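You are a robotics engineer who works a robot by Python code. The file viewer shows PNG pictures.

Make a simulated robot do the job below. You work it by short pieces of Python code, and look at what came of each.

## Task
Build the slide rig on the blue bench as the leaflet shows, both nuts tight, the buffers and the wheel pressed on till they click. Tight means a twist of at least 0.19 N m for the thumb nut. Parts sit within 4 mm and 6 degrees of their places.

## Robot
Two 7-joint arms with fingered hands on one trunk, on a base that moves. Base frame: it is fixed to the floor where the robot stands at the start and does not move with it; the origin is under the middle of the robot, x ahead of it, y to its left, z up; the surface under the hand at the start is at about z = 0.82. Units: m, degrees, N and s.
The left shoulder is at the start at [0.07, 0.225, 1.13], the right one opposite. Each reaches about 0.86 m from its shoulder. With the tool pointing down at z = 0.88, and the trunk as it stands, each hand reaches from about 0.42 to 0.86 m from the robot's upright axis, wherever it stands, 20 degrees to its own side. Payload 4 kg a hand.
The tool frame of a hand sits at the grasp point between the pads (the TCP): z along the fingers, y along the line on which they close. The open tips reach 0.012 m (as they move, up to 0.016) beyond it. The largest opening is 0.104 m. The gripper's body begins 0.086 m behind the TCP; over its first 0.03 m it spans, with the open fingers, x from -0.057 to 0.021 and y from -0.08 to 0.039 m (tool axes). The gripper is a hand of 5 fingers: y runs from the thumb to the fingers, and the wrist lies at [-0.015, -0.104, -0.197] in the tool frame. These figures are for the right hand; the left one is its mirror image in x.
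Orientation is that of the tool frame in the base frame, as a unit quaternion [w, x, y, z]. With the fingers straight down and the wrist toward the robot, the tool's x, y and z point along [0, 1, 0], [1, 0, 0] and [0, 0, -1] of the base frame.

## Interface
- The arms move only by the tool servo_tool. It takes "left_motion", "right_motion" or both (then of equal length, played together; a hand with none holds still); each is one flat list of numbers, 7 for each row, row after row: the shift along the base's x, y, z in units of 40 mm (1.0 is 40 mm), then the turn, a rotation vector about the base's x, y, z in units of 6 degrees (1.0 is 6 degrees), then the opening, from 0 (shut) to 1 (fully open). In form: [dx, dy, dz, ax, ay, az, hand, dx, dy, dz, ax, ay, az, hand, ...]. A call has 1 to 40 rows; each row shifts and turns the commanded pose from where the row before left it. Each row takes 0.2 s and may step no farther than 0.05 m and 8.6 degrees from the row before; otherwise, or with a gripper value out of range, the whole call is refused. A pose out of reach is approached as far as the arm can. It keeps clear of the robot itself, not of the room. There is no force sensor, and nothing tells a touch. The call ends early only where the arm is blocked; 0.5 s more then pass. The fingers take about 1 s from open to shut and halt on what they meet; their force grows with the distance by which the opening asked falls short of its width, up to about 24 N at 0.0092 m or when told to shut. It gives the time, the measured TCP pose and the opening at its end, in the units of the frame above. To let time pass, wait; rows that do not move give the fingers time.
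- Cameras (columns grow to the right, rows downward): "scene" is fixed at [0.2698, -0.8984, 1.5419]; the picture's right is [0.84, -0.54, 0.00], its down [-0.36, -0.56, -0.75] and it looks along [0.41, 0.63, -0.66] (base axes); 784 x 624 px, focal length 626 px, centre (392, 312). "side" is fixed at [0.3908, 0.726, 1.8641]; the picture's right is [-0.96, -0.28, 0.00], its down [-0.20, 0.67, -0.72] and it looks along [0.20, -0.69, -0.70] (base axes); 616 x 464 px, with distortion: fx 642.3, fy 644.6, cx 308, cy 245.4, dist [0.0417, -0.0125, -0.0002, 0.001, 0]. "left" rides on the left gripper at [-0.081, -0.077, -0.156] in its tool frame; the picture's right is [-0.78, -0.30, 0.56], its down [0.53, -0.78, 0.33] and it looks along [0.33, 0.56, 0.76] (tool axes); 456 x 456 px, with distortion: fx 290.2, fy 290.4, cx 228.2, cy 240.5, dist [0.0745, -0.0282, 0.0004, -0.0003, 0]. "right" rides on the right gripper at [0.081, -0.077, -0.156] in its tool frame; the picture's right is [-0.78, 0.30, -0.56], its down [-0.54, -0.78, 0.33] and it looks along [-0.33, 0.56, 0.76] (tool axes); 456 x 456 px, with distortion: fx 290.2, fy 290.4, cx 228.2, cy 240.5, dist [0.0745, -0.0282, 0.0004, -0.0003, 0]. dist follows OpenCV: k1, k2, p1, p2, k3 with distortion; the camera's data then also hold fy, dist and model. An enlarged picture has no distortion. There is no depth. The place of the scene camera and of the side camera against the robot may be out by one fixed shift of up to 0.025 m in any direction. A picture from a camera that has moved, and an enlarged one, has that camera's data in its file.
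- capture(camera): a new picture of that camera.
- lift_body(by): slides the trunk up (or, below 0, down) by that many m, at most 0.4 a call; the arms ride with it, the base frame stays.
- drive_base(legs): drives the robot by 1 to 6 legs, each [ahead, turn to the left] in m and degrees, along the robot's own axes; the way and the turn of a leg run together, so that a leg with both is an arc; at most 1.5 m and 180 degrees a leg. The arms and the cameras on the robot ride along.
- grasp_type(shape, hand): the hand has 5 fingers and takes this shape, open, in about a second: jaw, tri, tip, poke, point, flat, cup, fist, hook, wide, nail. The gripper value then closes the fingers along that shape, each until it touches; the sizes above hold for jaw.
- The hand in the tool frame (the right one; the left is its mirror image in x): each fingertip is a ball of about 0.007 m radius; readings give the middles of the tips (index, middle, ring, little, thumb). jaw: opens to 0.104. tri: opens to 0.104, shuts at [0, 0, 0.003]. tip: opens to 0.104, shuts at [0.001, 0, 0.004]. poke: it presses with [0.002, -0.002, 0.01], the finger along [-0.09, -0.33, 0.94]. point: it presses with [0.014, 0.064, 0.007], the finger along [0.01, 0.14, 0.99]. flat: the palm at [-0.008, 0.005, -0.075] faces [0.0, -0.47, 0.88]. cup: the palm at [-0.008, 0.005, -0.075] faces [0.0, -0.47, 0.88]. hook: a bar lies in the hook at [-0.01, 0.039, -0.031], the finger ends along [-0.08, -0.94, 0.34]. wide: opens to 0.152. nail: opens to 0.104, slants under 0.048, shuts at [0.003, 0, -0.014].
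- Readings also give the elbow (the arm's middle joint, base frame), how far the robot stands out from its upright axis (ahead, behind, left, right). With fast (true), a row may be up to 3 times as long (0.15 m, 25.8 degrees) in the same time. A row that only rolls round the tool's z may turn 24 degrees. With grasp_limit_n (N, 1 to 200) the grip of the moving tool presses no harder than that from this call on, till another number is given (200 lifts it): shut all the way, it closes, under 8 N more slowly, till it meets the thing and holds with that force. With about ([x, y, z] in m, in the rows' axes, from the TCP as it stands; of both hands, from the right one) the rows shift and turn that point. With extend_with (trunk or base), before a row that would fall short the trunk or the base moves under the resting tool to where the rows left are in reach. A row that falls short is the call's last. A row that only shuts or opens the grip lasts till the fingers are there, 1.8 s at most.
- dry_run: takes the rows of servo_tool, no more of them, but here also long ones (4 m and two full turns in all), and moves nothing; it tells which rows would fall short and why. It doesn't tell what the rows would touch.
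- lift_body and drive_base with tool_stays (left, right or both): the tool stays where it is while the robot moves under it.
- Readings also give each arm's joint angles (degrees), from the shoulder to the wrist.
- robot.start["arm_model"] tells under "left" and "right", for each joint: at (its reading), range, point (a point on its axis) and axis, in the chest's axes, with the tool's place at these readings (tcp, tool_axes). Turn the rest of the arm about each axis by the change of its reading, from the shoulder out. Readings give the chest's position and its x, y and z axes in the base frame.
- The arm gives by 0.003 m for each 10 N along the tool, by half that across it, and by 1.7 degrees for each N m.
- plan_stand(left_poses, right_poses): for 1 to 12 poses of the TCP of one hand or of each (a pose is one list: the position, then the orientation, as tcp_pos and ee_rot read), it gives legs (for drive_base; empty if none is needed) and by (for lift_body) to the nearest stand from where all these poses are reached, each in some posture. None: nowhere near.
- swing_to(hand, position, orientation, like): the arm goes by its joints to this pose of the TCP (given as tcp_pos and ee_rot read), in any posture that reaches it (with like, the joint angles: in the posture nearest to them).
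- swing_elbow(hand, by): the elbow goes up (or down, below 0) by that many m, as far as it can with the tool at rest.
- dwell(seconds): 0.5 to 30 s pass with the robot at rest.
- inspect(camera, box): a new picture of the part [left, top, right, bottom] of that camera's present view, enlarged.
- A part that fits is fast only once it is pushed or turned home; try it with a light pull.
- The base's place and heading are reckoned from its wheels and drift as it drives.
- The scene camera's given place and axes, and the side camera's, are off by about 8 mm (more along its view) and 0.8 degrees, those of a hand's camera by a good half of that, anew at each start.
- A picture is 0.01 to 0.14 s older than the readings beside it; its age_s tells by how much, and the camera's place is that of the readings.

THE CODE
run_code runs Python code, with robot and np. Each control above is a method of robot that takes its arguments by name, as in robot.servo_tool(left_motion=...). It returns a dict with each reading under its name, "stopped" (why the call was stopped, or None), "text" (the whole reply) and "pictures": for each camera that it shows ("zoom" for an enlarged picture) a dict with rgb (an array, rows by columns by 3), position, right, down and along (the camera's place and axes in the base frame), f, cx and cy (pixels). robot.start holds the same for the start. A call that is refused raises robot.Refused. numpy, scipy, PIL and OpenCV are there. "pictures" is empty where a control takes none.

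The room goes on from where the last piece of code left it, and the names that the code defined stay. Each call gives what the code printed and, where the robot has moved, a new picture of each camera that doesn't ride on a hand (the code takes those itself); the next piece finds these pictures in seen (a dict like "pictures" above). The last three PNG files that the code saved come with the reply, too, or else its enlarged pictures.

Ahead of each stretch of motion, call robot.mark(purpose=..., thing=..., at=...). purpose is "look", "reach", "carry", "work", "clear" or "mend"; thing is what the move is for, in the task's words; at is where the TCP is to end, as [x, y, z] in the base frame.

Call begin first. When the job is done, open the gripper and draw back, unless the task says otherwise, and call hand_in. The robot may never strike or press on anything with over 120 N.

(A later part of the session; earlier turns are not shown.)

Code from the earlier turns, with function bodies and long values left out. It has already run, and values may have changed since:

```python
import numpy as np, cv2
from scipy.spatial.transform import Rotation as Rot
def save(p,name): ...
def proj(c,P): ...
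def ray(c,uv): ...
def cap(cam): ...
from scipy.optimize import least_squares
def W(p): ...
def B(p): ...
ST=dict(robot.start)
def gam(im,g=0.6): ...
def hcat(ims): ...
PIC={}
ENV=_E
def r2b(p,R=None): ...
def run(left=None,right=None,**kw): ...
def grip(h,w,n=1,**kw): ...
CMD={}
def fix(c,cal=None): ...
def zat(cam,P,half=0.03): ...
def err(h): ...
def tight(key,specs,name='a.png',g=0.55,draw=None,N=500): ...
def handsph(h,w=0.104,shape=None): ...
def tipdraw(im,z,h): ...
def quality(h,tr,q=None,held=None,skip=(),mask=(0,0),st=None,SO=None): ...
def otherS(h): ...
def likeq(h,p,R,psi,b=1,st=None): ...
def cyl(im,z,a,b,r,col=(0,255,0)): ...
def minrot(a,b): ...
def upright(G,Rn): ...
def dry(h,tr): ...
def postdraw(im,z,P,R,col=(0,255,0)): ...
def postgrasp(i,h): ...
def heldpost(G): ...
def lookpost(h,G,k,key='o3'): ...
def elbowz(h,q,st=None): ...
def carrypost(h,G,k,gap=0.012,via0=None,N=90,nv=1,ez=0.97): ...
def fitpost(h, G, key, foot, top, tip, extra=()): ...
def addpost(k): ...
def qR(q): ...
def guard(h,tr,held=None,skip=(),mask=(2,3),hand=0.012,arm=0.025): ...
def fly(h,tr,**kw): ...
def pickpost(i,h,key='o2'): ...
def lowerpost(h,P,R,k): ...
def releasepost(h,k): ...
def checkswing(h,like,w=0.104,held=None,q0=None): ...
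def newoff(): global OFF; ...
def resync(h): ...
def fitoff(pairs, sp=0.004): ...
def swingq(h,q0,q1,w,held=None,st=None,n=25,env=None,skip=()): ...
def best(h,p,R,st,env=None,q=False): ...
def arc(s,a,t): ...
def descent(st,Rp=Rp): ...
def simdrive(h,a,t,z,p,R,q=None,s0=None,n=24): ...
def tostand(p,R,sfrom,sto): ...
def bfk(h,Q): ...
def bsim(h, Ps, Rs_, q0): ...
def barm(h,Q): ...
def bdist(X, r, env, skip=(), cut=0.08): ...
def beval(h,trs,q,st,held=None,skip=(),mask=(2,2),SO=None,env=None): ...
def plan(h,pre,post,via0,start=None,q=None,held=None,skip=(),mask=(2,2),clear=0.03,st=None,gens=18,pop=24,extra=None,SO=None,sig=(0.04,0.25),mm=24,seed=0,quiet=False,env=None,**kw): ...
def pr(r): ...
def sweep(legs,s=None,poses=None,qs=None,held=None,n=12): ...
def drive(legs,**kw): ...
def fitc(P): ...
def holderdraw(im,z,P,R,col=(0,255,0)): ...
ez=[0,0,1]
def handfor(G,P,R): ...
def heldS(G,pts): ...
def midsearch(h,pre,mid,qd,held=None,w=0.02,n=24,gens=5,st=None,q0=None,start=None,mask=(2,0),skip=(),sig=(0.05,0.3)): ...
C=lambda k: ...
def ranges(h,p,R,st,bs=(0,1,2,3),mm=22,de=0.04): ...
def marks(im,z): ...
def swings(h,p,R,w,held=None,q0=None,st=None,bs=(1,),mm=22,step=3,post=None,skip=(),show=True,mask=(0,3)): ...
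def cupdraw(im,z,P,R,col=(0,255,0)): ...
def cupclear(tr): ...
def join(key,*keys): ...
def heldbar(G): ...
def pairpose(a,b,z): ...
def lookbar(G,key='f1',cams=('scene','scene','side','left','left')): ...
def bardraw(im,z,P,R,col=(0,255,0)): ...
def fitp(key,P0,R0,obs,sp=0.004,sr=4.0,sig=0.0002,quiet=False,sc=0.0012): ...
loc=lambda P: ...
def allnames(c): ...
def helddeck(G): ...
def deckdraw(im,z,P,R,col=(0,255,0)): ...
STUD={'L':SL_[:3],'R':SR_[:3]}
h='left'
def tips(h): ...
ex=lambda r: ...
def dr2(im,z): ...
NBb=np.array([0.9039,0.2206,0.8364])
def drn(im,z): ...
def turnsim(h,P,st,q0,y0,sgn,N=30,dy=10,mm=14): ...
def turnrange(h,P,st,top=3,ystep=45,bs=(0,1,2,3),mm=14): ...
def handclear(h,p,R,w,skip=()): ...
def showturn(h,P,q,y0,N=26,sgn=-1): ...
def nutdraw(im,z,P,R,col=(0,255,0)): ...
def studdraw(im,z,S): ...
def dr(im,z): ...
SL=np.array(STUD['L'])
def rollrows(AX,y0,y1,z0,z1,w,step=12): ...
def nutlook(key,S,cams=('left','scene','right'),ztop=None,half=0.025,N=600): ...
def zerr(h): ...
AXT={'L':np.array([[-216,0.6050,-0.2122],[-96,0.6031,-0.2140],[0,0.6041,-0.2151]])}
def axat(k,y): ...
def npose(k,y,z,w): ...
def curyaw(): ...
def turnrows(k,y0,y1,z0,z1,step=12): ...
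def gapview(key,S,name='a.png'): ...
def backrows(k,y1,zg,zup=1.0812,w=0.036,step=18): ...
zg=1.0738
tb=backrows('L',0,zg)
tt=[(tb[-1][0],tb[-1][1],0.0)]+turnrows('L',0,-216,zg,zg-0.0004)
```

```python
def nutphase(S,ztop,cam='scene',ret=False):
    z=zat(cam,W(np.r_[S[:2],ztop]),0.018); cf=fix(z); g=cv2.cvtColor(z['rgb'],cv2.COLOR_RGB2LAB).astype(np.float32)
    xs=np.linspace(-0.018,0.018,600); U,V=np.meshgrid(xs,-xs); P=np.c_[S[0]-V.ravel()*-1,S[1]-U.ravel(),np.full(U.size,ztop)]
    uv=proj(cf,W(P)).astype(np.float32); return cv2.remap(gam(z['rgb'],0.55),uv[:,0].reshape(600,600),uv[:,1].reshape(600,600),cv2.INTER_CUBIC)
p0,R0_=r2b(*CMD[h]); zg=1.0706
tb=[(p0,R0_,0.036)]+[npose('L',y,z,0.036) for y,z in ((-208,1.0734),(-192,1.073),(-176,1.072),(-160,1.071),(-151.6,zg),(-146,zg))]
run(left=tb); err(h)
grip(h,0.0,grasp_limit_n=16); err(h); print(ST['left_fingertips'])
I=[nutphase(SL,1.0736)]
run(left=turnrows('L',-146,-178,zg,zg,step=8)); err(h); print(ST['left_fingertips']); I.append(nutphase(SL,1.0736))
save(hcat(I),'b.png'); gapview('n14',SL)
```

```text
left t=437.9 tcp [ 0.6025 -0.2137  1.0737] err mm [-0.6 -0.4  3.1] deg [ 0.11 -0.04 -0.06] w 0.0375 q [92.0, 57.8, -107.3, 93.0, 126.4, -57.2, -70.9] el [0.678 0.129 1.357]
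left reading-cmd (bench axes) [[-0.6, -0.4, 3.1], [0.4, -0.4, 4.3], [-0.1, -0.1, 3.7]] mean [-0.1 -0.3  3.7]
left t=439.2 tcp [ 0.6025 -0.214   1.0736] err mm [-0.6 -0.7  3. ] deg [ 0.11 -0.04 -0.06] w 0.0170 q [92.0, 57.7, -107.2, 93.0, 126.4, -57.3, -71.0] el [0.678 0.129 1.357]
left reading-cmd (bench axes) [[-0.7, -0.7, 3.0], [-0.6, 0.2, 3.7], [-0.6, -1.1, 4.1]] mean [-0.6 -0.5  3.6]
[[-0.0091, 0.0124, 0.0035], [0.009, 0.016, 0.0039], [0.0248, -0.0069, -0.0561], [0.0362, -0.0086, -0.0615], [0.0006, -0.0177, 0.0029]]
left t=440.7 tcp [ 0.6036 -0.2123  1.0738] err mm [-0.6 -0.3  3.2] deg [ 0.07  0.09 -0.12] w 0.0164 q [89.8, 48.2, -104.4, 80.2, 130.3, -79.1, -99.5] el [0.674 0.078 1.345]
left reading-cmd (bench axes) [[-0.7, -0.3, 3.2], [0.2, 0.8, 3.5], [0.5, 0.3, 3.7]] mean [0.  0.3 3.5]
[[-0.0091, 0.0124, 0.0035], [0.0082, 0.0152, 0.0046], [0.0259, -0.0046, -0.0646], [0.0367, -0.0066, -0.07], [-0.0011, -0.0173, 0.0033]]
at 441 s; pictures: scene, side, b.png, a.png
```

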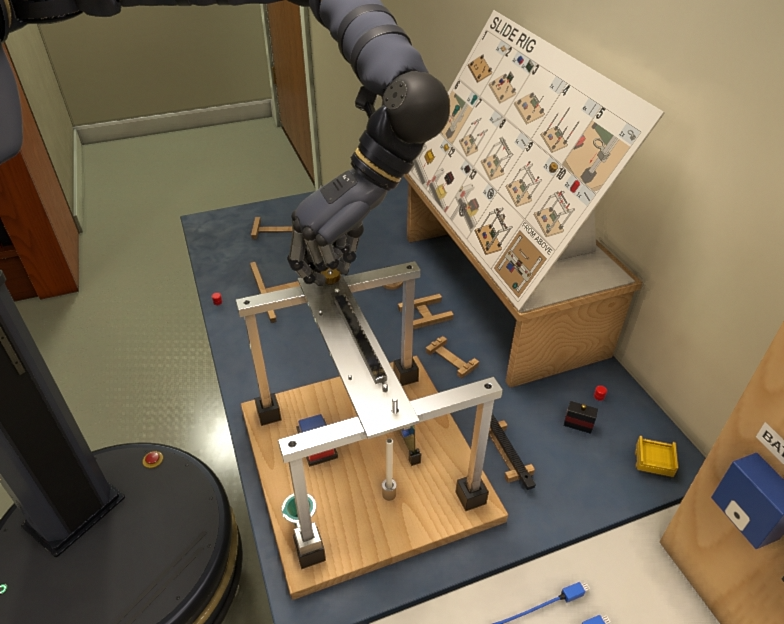

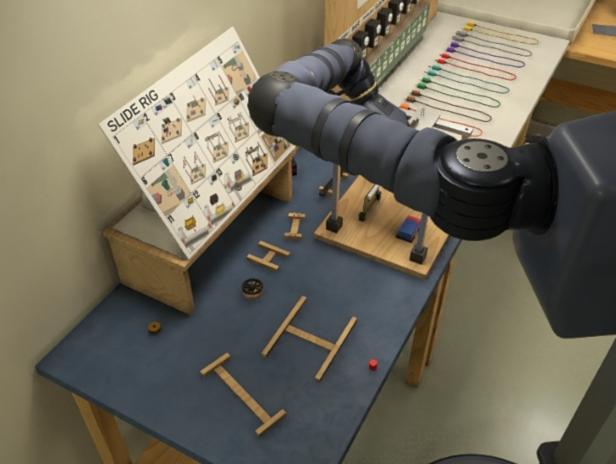

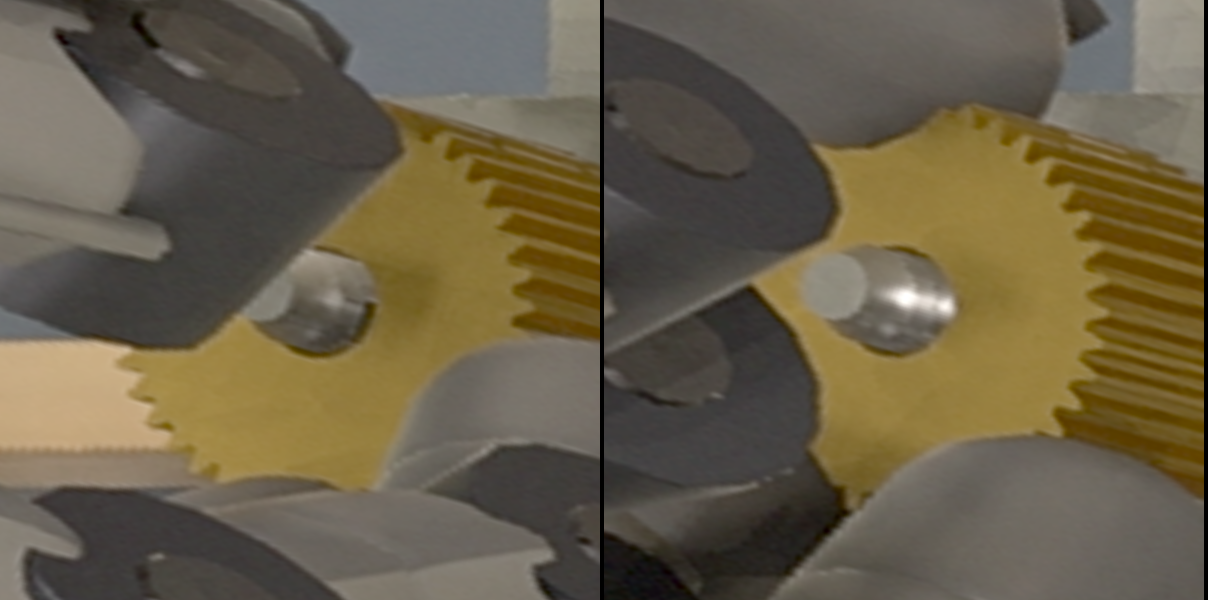

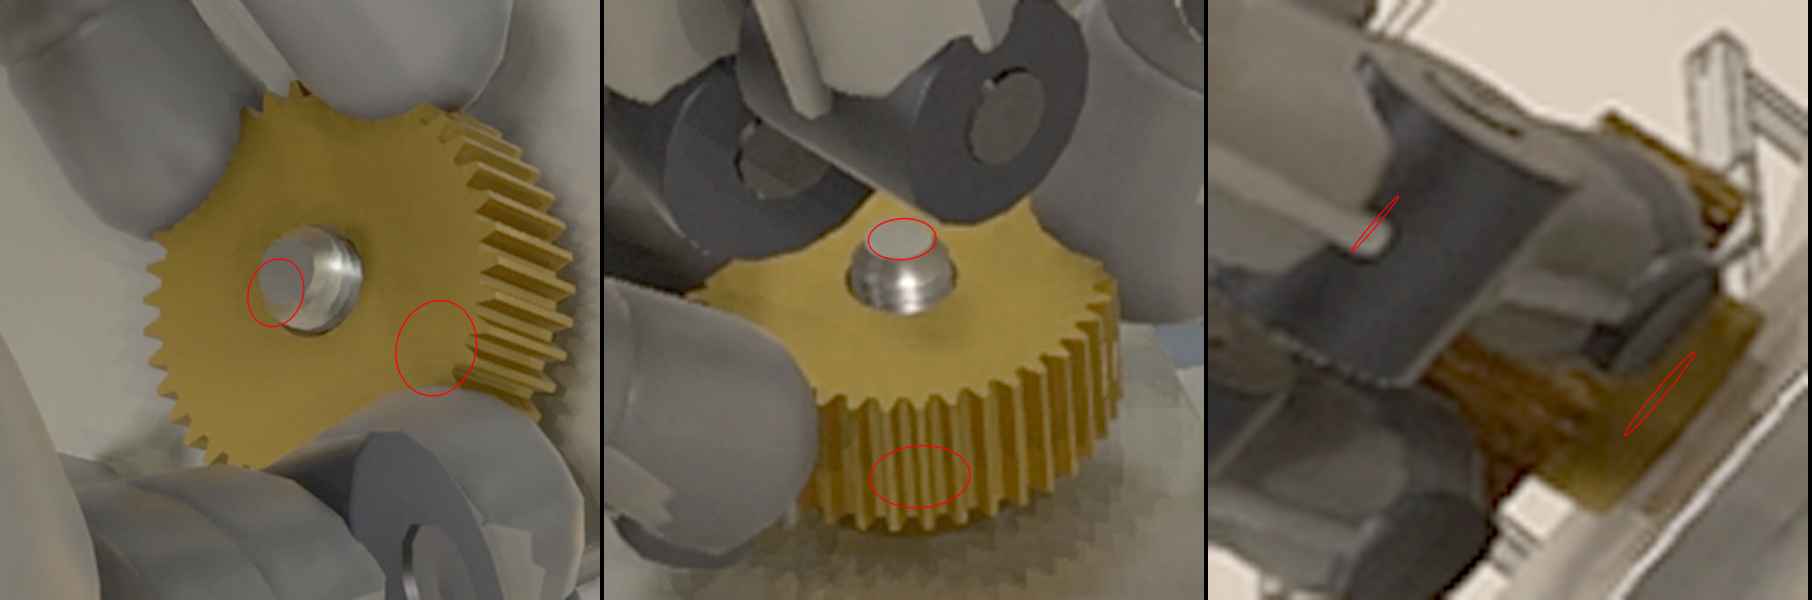

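```python
import dis
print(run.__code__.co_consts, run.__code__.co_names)
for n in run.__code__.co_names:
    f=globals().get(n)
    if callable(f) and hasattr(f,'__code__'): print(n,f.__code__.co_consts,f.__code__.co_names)
print(ST.get('text'))
```

```text
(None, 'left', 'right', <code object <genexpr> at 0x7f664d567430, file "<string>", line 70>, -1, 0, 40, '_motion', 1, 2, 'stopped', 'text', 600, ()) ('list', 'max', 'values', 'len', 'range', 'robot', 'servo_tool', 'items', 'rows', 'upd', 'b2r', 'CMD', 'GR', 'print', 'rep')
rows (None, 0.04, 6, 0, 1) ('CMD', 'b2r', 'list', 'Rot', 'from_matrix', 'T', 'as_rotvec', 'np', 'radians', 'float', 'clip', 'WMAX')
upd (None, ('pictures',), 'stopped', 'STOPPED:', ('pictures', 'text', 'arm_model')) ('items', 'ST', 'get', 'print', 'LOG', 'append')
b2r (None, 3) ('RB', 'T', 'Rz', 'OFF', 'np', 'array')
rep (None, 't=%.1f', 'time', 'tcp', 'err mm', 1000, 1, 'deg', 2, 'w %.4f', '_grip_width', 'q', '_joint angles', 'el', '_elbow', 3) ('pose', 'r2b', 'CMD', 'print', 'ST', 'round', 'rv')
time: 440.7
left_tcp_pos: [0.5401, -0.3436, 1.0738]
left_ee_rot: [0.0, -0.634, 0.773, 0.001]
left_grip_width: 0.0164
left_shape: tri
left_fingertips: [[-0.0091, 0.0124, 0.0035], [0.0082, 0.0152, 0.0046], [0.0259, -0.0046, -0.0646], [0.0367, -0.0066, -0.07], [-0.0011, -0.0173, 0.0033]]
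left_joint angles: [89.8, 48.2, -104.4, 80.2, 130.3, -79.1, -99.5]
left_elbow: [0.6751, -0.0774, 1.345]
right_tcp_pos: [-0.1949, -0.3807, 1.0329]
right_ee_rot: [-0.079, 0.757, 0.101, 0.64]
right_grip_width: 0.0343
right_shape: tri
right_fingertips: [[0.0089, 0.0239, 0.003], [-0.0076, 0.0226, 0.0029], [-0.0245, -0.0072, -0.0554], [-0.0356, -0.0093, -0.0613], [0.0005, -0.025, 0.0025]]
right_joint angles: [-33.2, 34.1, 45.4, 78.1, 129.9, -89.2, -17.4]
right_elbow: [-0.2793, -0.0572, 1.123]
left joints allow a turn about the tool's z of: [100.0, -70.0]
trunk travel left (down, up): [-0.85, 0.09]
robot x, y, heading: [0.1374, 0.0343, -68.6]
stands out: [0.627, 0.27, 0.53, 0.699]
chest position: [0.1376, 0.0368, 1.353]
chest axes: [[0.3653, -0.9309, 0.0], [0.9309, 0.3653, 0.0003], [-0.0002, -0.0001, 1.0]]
at 441 s; pictures: none, as the robot has not moved
```

```python
def hcrop():
    z=robot.inspect(camera='left',box=[215,255,305,345])['pictures']['zoom']; return z['rgb']
def teeth(ims,name='a.png'):
    o=[]
    for im in ims:
        im=gam(cv2.resize(im,(600,600)),0.55).copy(); o.append(im)
    d=np.stack([cv2.cvtColor(o[0],cv2.COLOR_RGB2GRAY),cv2.cvtColor(o[-1],cv2.COLOR_RGB2GRAY),cv2.cvtColor(o[-1],cv2.COLOR_RGB2GRAY)],-1)
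    save(hcat(o+[d]),name)
i0=hcrop()
run(left=turnrows('L',-178,-182,zg,zg,step=8)); err(h)
i1=hcrop(); teeth([i0,i1])
```

```text
left t=441.5 tcp [ 0.6042 -0.2124  1.0738] err mm [-0.3 -0.5  3.2] deg [-0.02  0.16  0.05] w 0.0150 q [89.5, 47.0, -104.0, 78.9, 130.0, -81.6, -102.5] el [0.672 0.071 1.344]
left reading-cmd (bench axes) [[-0.3, -0.5, 3.2], [-0.2, 0.6, 2.2], [0.3, 0.0, 3.6]] mean [-0.1  0.1  3. ]
at 442 s; pictures: scene, side, a.png
```

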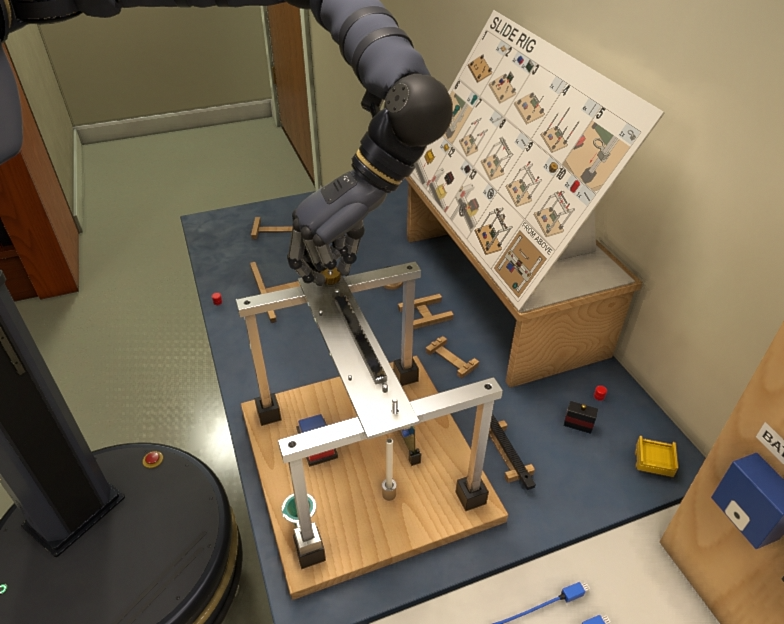

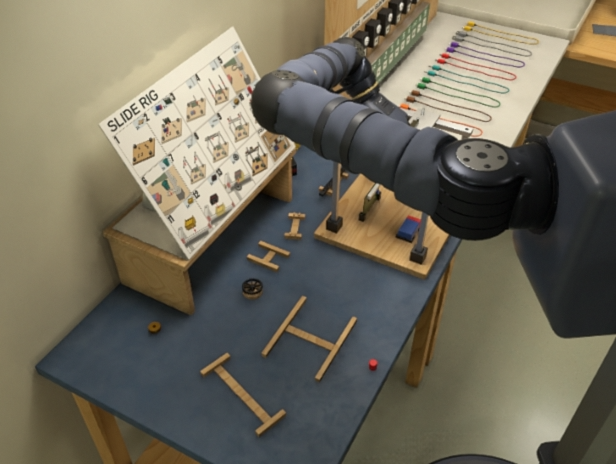

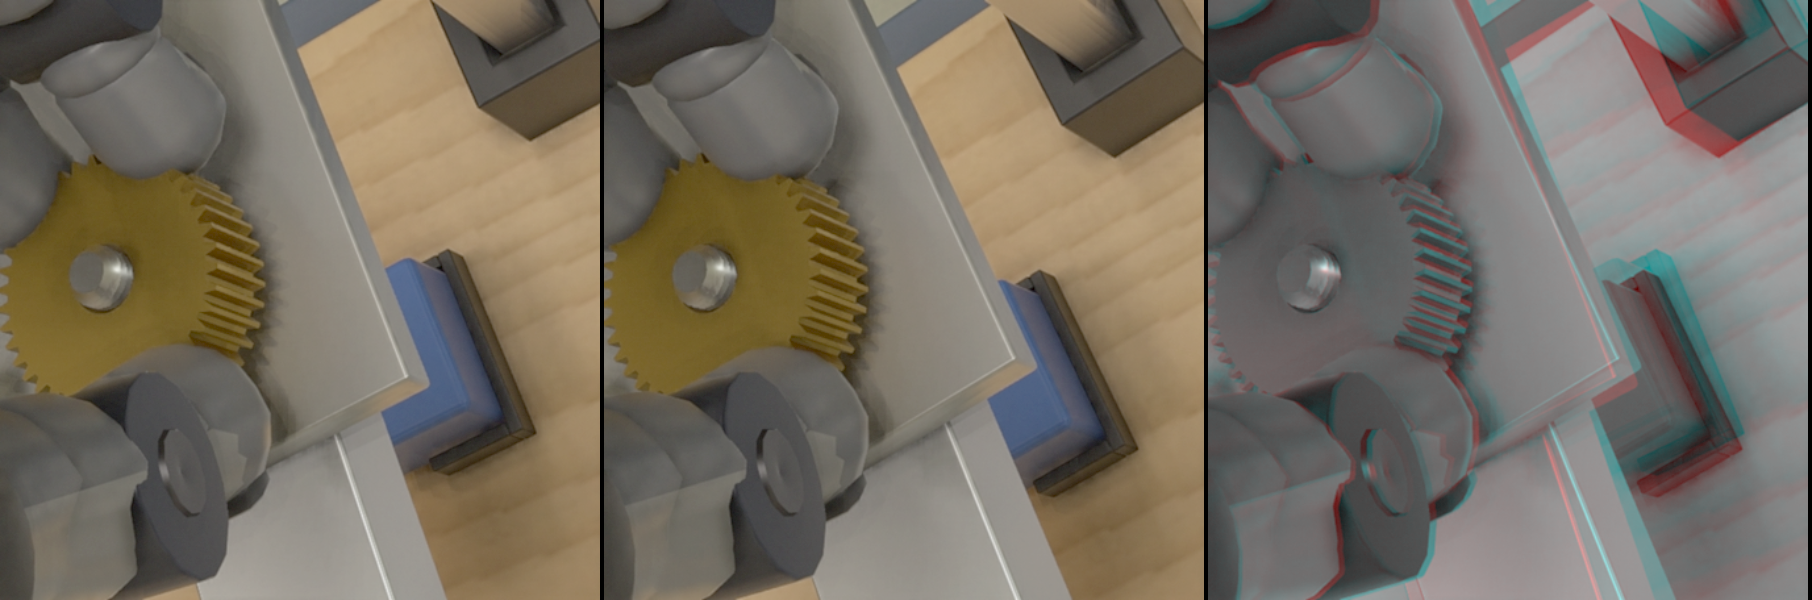

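```python
p0,R0_=r2b(*CMD[h])
tb=[(p0,R0_,0.036)]+[npose('L',y,zg,0.036) for y in (-174,-166,-158,-150)]
run(left=tb); err(h); print(ST['left_fingertips'])
tight('n15',[('left',np.r_[SL[:2],1.068],0.04),('scene',np.r_[SL[:2],1.068]+[0,-0.01,0],0.035),('right',np.r_[SL[:2],1.068]+[0,-0.01,0],0.035)],N=600,draw=lambda im,z:(studdraw(im,z,SL),tipdraw(im,z,h)))
```

```text
left t=443.8 tcp [ 0.6027 -0.2124  1.0743] err mm [-0.5  0.8  3.7] deg [-0.01  0.26  0.25] w 0.0354 q [91.2, 56.7, -106.9, 91.3, 127.8, -59.4, -75.3] el [0.68  0.126 1.358]
left reading-cmd (bench axes) [[-0.5, 0.8, 3.7], [-0.5, -0.1, 2.9], [-1.2, 0.5, 3.2]] mean [-0.7  0.4  3.3]
[[-0.008, 0.0253, 0.004], [0.0087, 0.025, 0.0043], [0.0251, -0.0071, -0.0542], [0.0355, -0.0077, -0.0621], [0.0, -0.0262, 0.0034]]
at 444 s; pictures: scene, side, a.png
```

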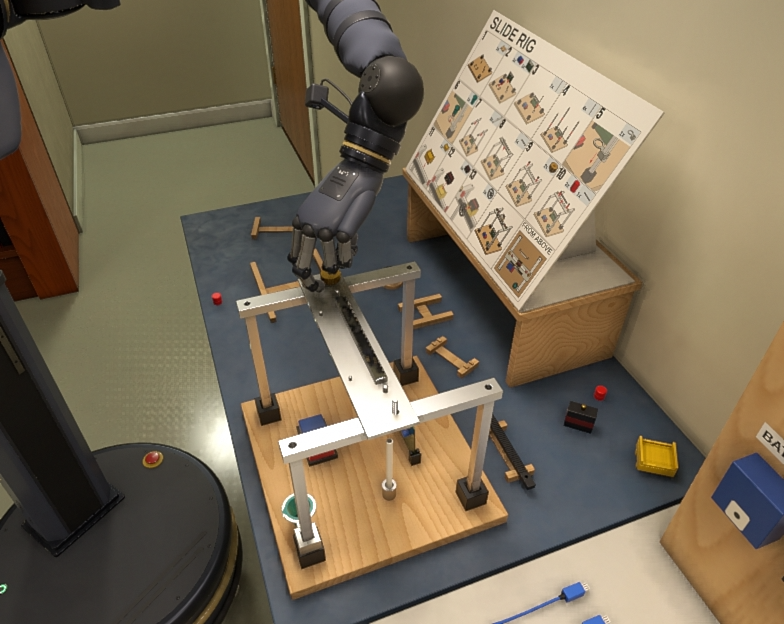

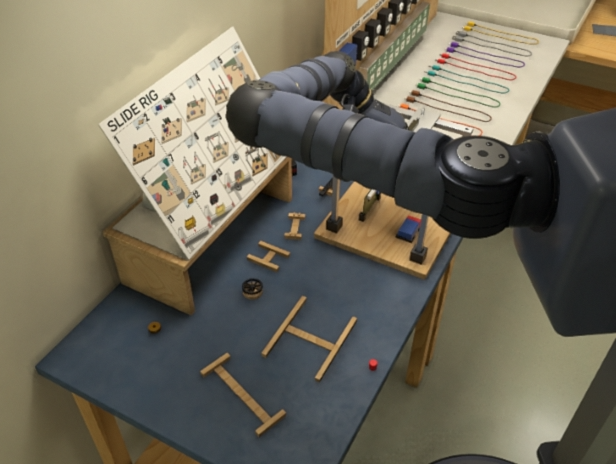

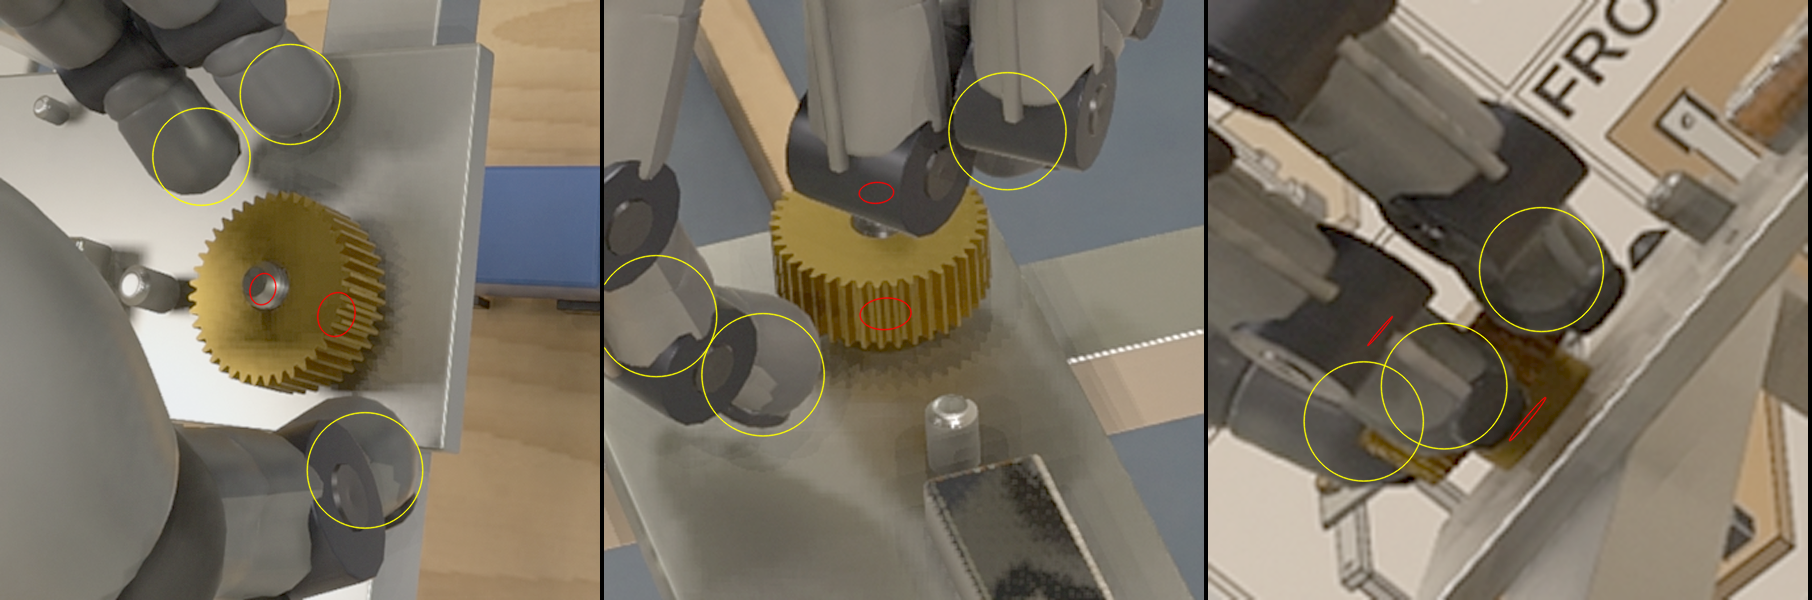

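```python
CMD[h]=(CMD[h][0]+[0,0,0.0034],CMD[h][1])
zg=1.0708
run(left=[npose('L',-148,zg,0.036),npose('L',-146,zg,0.036)]); err(h)
grip(h,0.0,grasp_limit_n=22); print(ST['left_fingertips'])
def tv(): return gam(cv2.resize(sub_at('scene',np.r_[SL[:2],1.069],0.018),(600,600)),0.55)
def sub_at(cam,P,half):
    tight('tmp',[(cam,P,half)],name='tmp.png',N=600); return PIC['tmp'][0][0]['rgb']
I=[tv()]; Hc=[cap('left')]
for y0,y1 in ((-146,-186),(-186,-216)):
    run(left=turnrows('L',y0,y1,zg,zg,step=8)); Hc.append(cap('left')); err(h); print(ST['left_fingertips']); I.append(tv())
save(hcat(I),'a.png')
```

```text
left t=444.7 tcp [ 0.6022 -0.2142  1.0712] err mm [-0.9 -0.9  0.4] deg [-0.13  0.3   0.1 ] w 0.0354 q [91.1, 57.7, -107.2, 92.7, 126.7, -56.6, -71.8] el [0.678 0.131 1.352]
left reading-cmd (bench axes) [[-0.9, -0.9, 0.4], [0.8, 0.2, 0.3], [-1.1, 0.1, 1.2]] mean [-0.4 -0.2  0.6]
left t=446.0 tcp [ 0.6024 -0.214   1.0708] err mm [-0.8 -0.7  0. ] deg [-0.32  0.13 -0.15] w 0.0179 q [91.0, 57.7, -107.2, 92.6, 126.7, -56.7, -71.9] el [0.678 0.131 1.352]
[[-0.009, 0.0137, 0.0041], [0.0082, 0.0162, 0.0042], [0.0251, -0.0065, -0.0569], [0.0356, -0.0074, -0.0633], [0.0004, -0.0181, 0.0028]]
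left t=447.4 tcp [ 0.6047 -0.2126  1.071 ] err mm [ 0.1 -0.8  0.2] deg [-0.18  0.31 -0.12] w 0.0170 q [88.8, 45.6, -103.9, 77.2, 129.5, -83.8, -106.4] el [0.671 0.061 1.345]
left reading-cmd (bench axes) [[0.1, -0.8, 0.2], [1.0, -1.1, -1.3], [-0.1, -1.2, -0.0]] mean [ 0.3 -1.  -0.4]
[[-0.009, 0.0137, 0.0041], [0.009, 0.014, 0.0041], [0.0248, -0.0049, -0.0645], [0.0367, -0.0056, -0.0702], [0.0002, -0.0167, 0.003]]
left t=448.7 tcp [ 0.6048 -0.2118  1.0696] err mm [-1.3 -0.8 -1.2] deg [-0.13  0.19  0.13] w 0.0162 q [88.5, 37.3, -104.1, 71.2, 123.1, -98.4, -128.6] el [0.656 0.017 1.345]
left reading-cmd (bench axes) [[-1.3, -0.8, -1.2], [-0.5, -0.6, 0.1], [-0.4, -1.6, 0.6]] mean [-0.7 -1.  -0.2]
[[-0.0095, 0.0122, 0.0036], [0.009, 0.014, 0.0041], [0.0248, -0.0049, -0.0645], [0.0367, -0.0056, -0.0702], [0.0002, -0.0167, 0.003]]
at 449 s; pictures: scene, side, tmp.png, a.png
```

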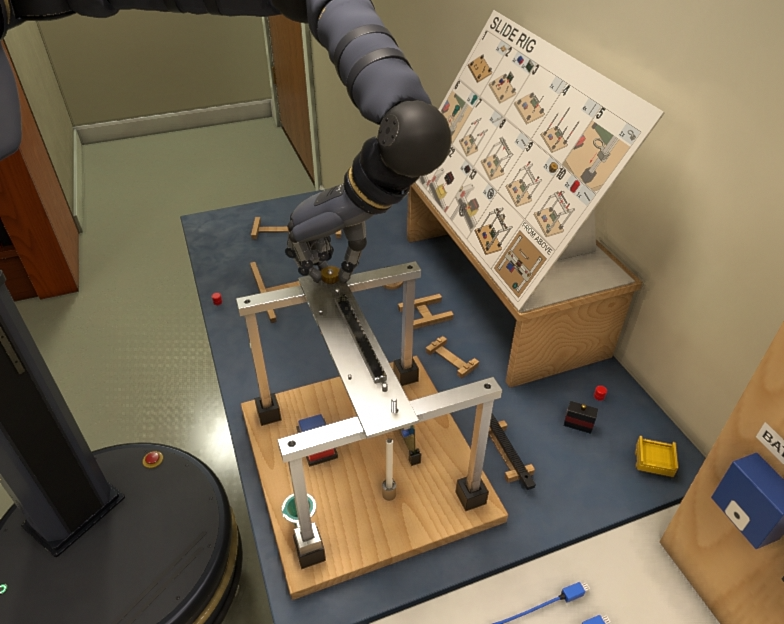

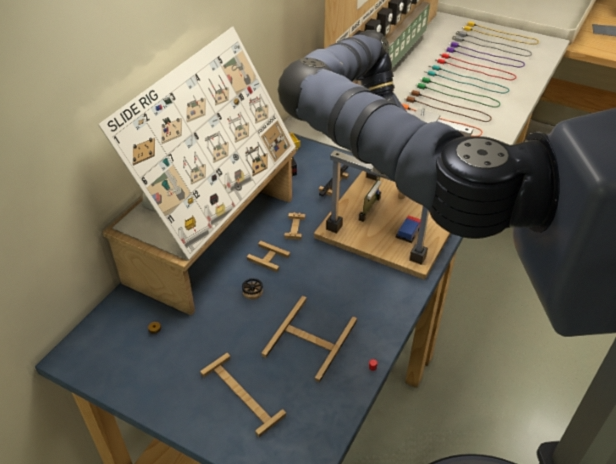

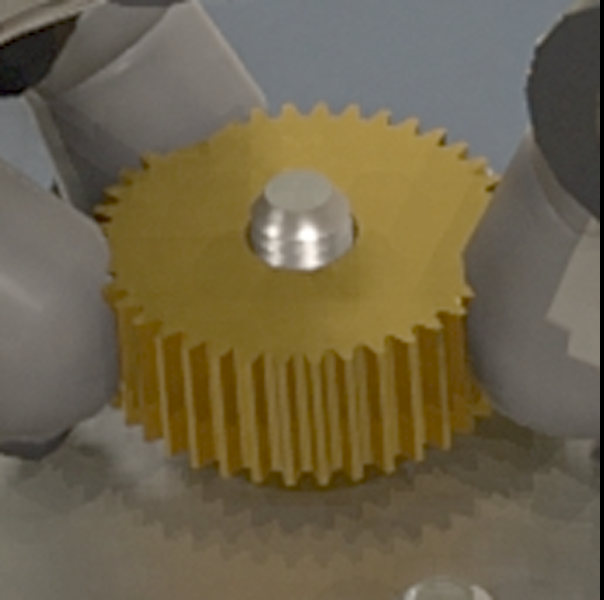

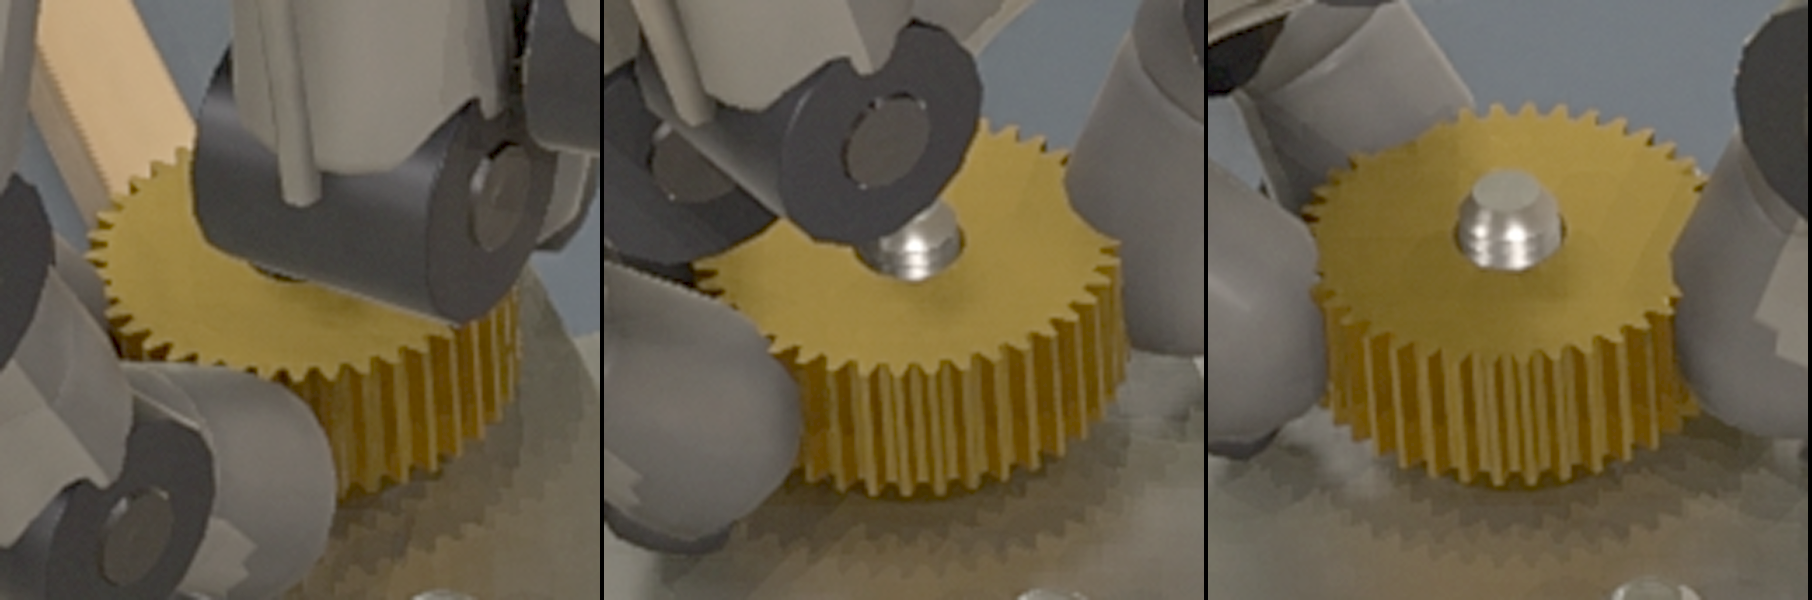

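```python
ims=[cv2.resize(gam(c['rgb'][255:345,190:280],0.55),(600,600),interpolation=cv2.INTER_CUBIC) for c in Hc]
save(hcat(ims),'a.png')
def rimphase(S,ztop,cam='scene',N=None):
    z=zat(cam,W(np.r_[S[:2],ztop]),0.018); cf=fix(z); xs=np.linspace(-0.016,0.016,640); U,V=np.meshgrid(xs,xs)
    P=np.c_[S[0]+U.ravel(),S[1]-V.ravel(),np.full(U.size,ztop)]; uv=proj(cf,W(P)).astype(np.float32)
    return cv2.remap(gam(z['rgb'],0.55),uv[:,0].reshape(640,640),uv[:,1].reshape(640,640),cv2.INTER_CUBIC)
save(hcat([rimphase(SL,1.0736),rimphase(NBb,0.8364,'side')]),'b.png')
```

```text
at 449 s; pictures: a.png, b.png
```

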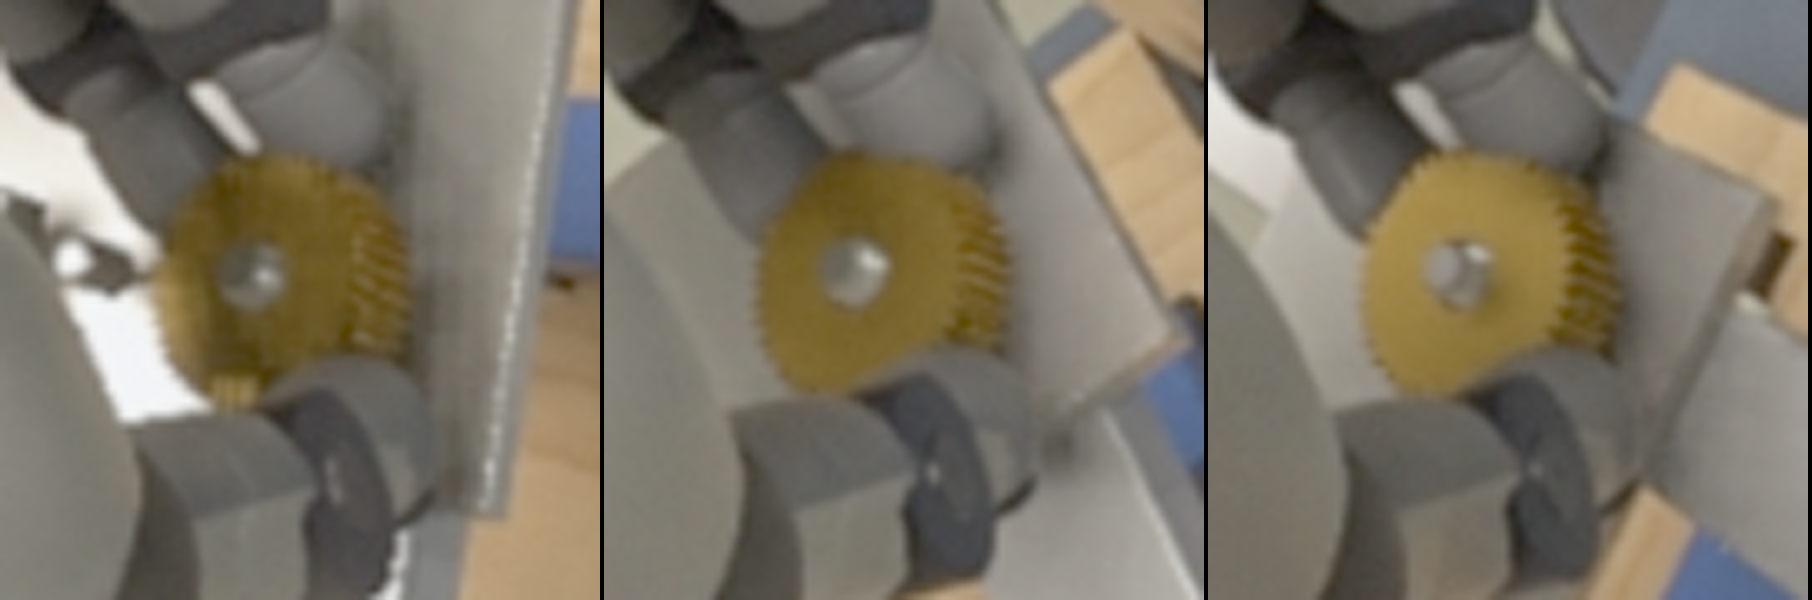

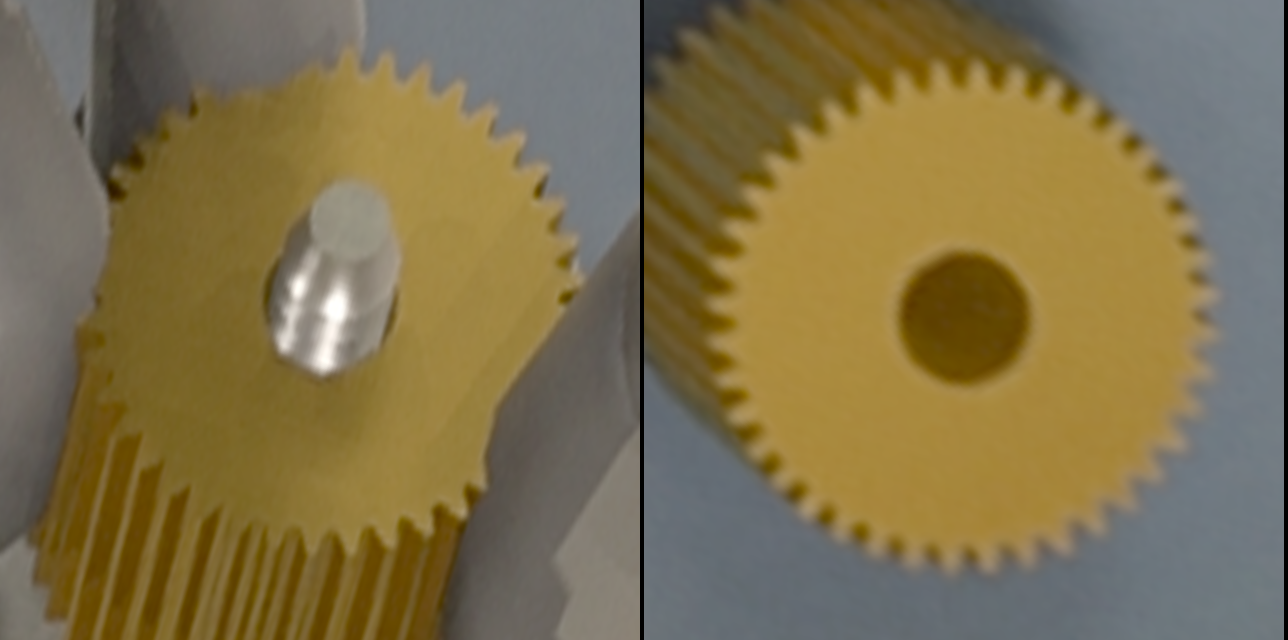

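```python
def upview(cam,P,half,az=None,N=700):
    z=zat(cam,W(P),half*1.5); cf=fix(z); c=B(cf['position']); d=np.array(P)-c; d[2]=0; d/=np.linalg.norm(d); r=np.array([d[1],-d[0],0])
    xs=np.linspace(-half,half,N); U,V=np.meshgrid(xs,xs); X=np.array(P)+U.ravel()[:,None]*r-V.ravel()[:,None]*ez
    uv=proj(cf,W(X)).astype(np.float32); im=cv2.remap(gam(z['rgb'],0.55),uv[:,0].reshape(N,N),uv[:,1].reshape(N,N),cv2.INTER_CUBIC)
    print('elev',np.degrees(np.arctan2(c[2]-P[2],np.linalg.norm((c-P)[:2]))).round(1),'px/mm',N/(2000*half))
    return im
save(hcat([upview('right',np.r_[SL[:2],1.065],0.022),upview('right',np.r_[STUD['R'][:2],1.065],0.022)]),'a.png')
```

```text
elev 4.4 px/mm 15.909090909090908
elev 4.5 px/mm 15.909090909090908
at 449 s; pictures: a.png
```

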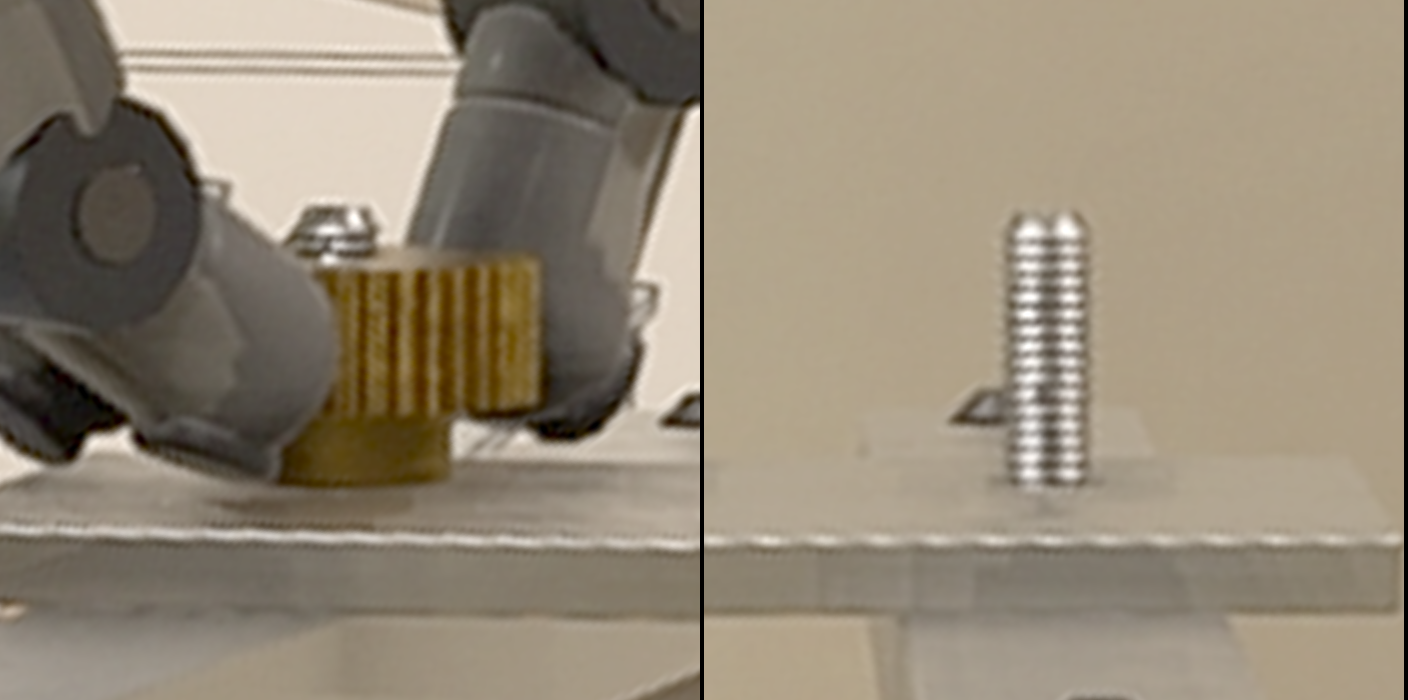

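```python
def handshift(c0,c1,show=False):
    # small motion of the left hand between two pictures, from features on the bench top / board
    g0,g1=[cv2.GaussianBlur(cv2.cvtColor(gam(c['rgb'],0.6),cv2.COLOR_RGB2GRAY),(0,0),0.8) for c in (c0,c1)]
    cf=fix(c0); pts=cv2.goodFeaturesToTrack(g0,400,0.01,6,blockSize=5).reshape(-1,2)
    p1,stt,_=cv2.calcOpticalFlowPyrLK(g0,g1,pts,None,winSize=(15,15),maxLevel=1,criteria=(3,50,0.001)); ok=stt.ravel()>0
    C0=B(cf['position']); X=[];D=[];U=[]
    for a,b in zip(pts[ok],p1[ok]):
        d0=B(cf['position']+ray(cf,a))-C0; d1=B(cf['position']+ray(cf,b))-C0; d0/=np.linalg.norm(d0); d1/=np.linalg.norm(d1)
        # first hit among known boxes
        tt=np.arange(0.02,2.0,0.004); Y=C0+tt[:,None]*d0; hit=None; bt=1e9
        for k,(c,hs,R) in ENV.items():
            m=np.nonzero((np.abs((Y-c)@R)<=hs+0.004).all(1))[0]
            if len(m) and tt[m[0]]<bt: bt=tt[m[0]]; hit=k
        pt,Rt_=r2b(*CMD[h]); Hs=handsph(h,0.036); Hw=pt+Hs[:,:3]@Rt_.T; dd=np.linalg.norm(np.cross(Hw-C0,d0),axis=1)-Hs[:,3]
        if dd.min()<0.012: continue
        if hit is None and d0[2]<-0.1: bt=C0[2]/-d0[2]; hit='floor'
        if hit in ('bench','board','floor','battery','wall','leaflet','shelf','sockNL','sockFL','sockNR','sockFR','pcbR'): X.append(C0+bt*d0); D.append(d1); U.append(a)
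    X=np.array(X); D=np.array(D); pt=r2b(*CMD[h])[0]
    def f(x):
        R=Rot.from_rotvec(x[3:]).as_matrix(); C1=pt+x[:3]+R@(C0-pt); v=(X-C1); v/=np.linalg.norm(v,axis=1,keepdims=True)
        return (np.cross(v,D@R.T)*290).ravel()
    s=least_squares(f,np.zeros(6),loss='cauchy',f_scale=0.1,x_scale=[0.001]*3+[0.003]*3); sd=np.sqrt(np.diag(np.linalg.inv(s.jac.T@s.jac)))*0.1
    print(len(X),'pts; shift mm',(s.x[:3]*1000).round(2),'turn deg',np.degrees(s.x[3:]).round(3),'sd',np.degrees(sd[3:]).round(3),'med res',np.median(np.abs(s.fun)).round(3),'-> twist Nm',round(-np.degrees(s.x[5])/1.7,3))
    if show:
        im=gam(c0['rgb'],0.6).copy()
        for u in U: cv2.circle(im,tuple(int(v) for v in u),2,(255,0,0),1)
        save(cv2.resize(im,None,fx=2,fy=2),'b.png')
    return s.x
cL=cap('left'); t0=hcrop()
grip(h,0.036); cU=cap('left'); t1=hcrop()
handshift(cL,cU,True); teeth([t0,t1])
```

```text
left t=450.2 tcp [ 0.6048 -0.2118  1.0696] err mm [-1.3 -0.8 -1.2] deg [-0.13  0.19  0.13] w 0.0376 q [88.5, 37.3, -104.1, 71.2, 123.1, -98.4, -128.6] el [0.656 0.017 1.345]
Traceback (most recent call last):
  File "code256", line 31, in <module>
    handshift(cL,cU,True); teeth([t0,t1])
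    ~~~~~~~~~^^^^^^^^^^^^
  File "code256", line 4, in handshift
    cf=fix(c0); pts=cv2.goodFeaturesToTrack(g0,400,0.01,6,blockSize=5).reshape(-1,2)
  File "code29", line 4, in fix
    d=_fix(c,cal)
  File "code10", line 38, in fix
    x=cal[c['cam']]; R=camR(c)
          ~^^^^^^^
KeyError: 'cam'
at 450 s; pictures: scene, side, 1227_zoom.png, 1230_zoom.png
```

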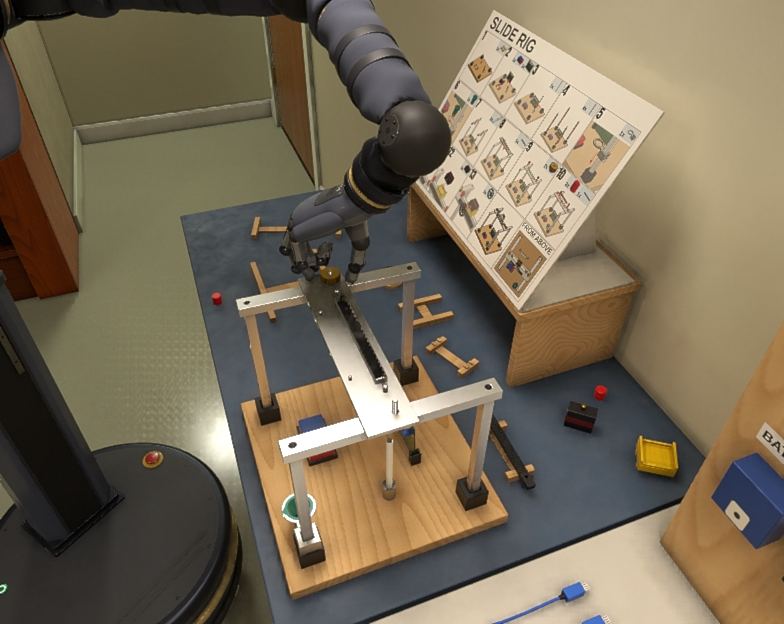

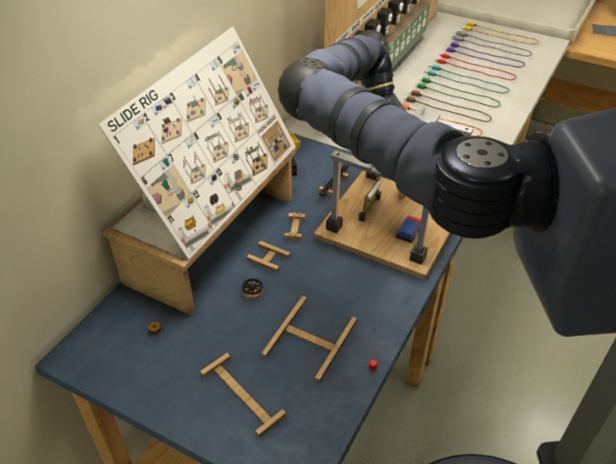

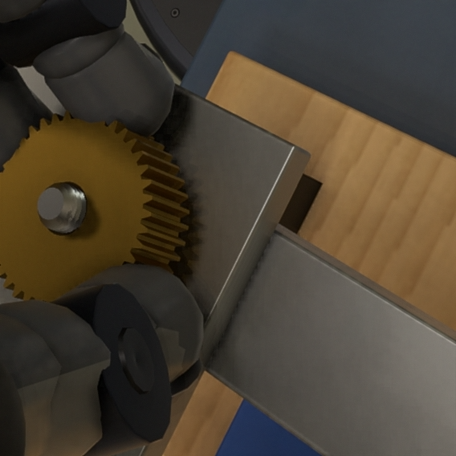

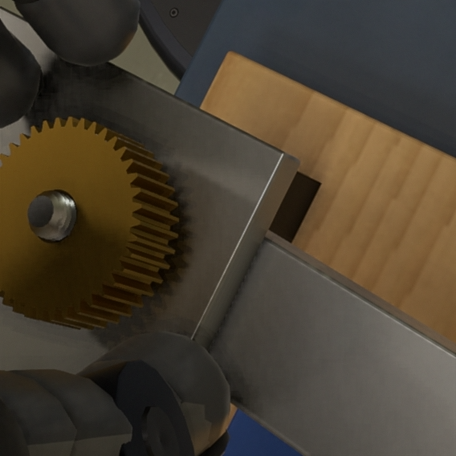

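```python
def capc(cam='left'):
    c=dict(cap(cam)); c['cam']=cam; return c
for c_ in (cL,cU): c_['cam']='left'
try: handshift(cL,cU,True)
except Exception as e: print('ERR',repr(e))
run(left=[npose('L',y,zg,0.036) for y in (-208,-192,-176,-160,-151.6,-146)])
grip(h,0.0,grasp_limit_n=22); T0=hcrop()
run(left=turnrows('L',-146,-216,zg,zg,step=8)); cL=capc(); T1=hcrop(); err(h); print(ST['left_fingertips'])
teeth([T0,T1])
```

```text
ERR ValueError('operands could not be broadcast together with shapes (0,) (3,) ')
left t=451.9 tcp [ 0.6031 -0.2149  1.0722] err mm [-0.  -1.6  1.4] deg [-0.02  0.26  0.26] w 0.0376 q [91.0, 57.7, -106.8, 92.8, 126.4, -56.7, -71.2] el [0.68  0.131 1.352]
left t=453.4 tcp [ 0.6027 -0.2149  1.0724] err mm [-0.4 -1.6  1.6] deg [-0.02  0.26  0.26] w 0.0181 q [91.1, 57.7, -106.8, 92.8, 126.3, -56.8, -71.2] el [0.68  0.131 1.352]
left t=455.8 tcp [ 0.6054 -0.2124  1.07  ] err mm [-0.7 -1.5 -0.8] deg [0.03 0.16 0.49] w 0.0153 q [89.1, 37.0, -105.5, 71.0, 124.0, -97.8, -128.7] el [0.655 0.013 1.346]
left reading-cmd (bench axes) [[-0.7, -1.5, -0.8], [-0.3, -1.0, -0.3], [-1.3, -0.7, 0.1]] mean [-0.8 -1.  -0.3]
[[-0.0078, 0.0114, 0.0022], [0.0091, 0.0143, 0.0035], [0.0256, -0.0037, -0.0654], [0.0373, -0.0059, -0.0711], [-0.0042, -0.0165, 0.0022]]
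at 456 s; pictures: scene, side, a.png
```

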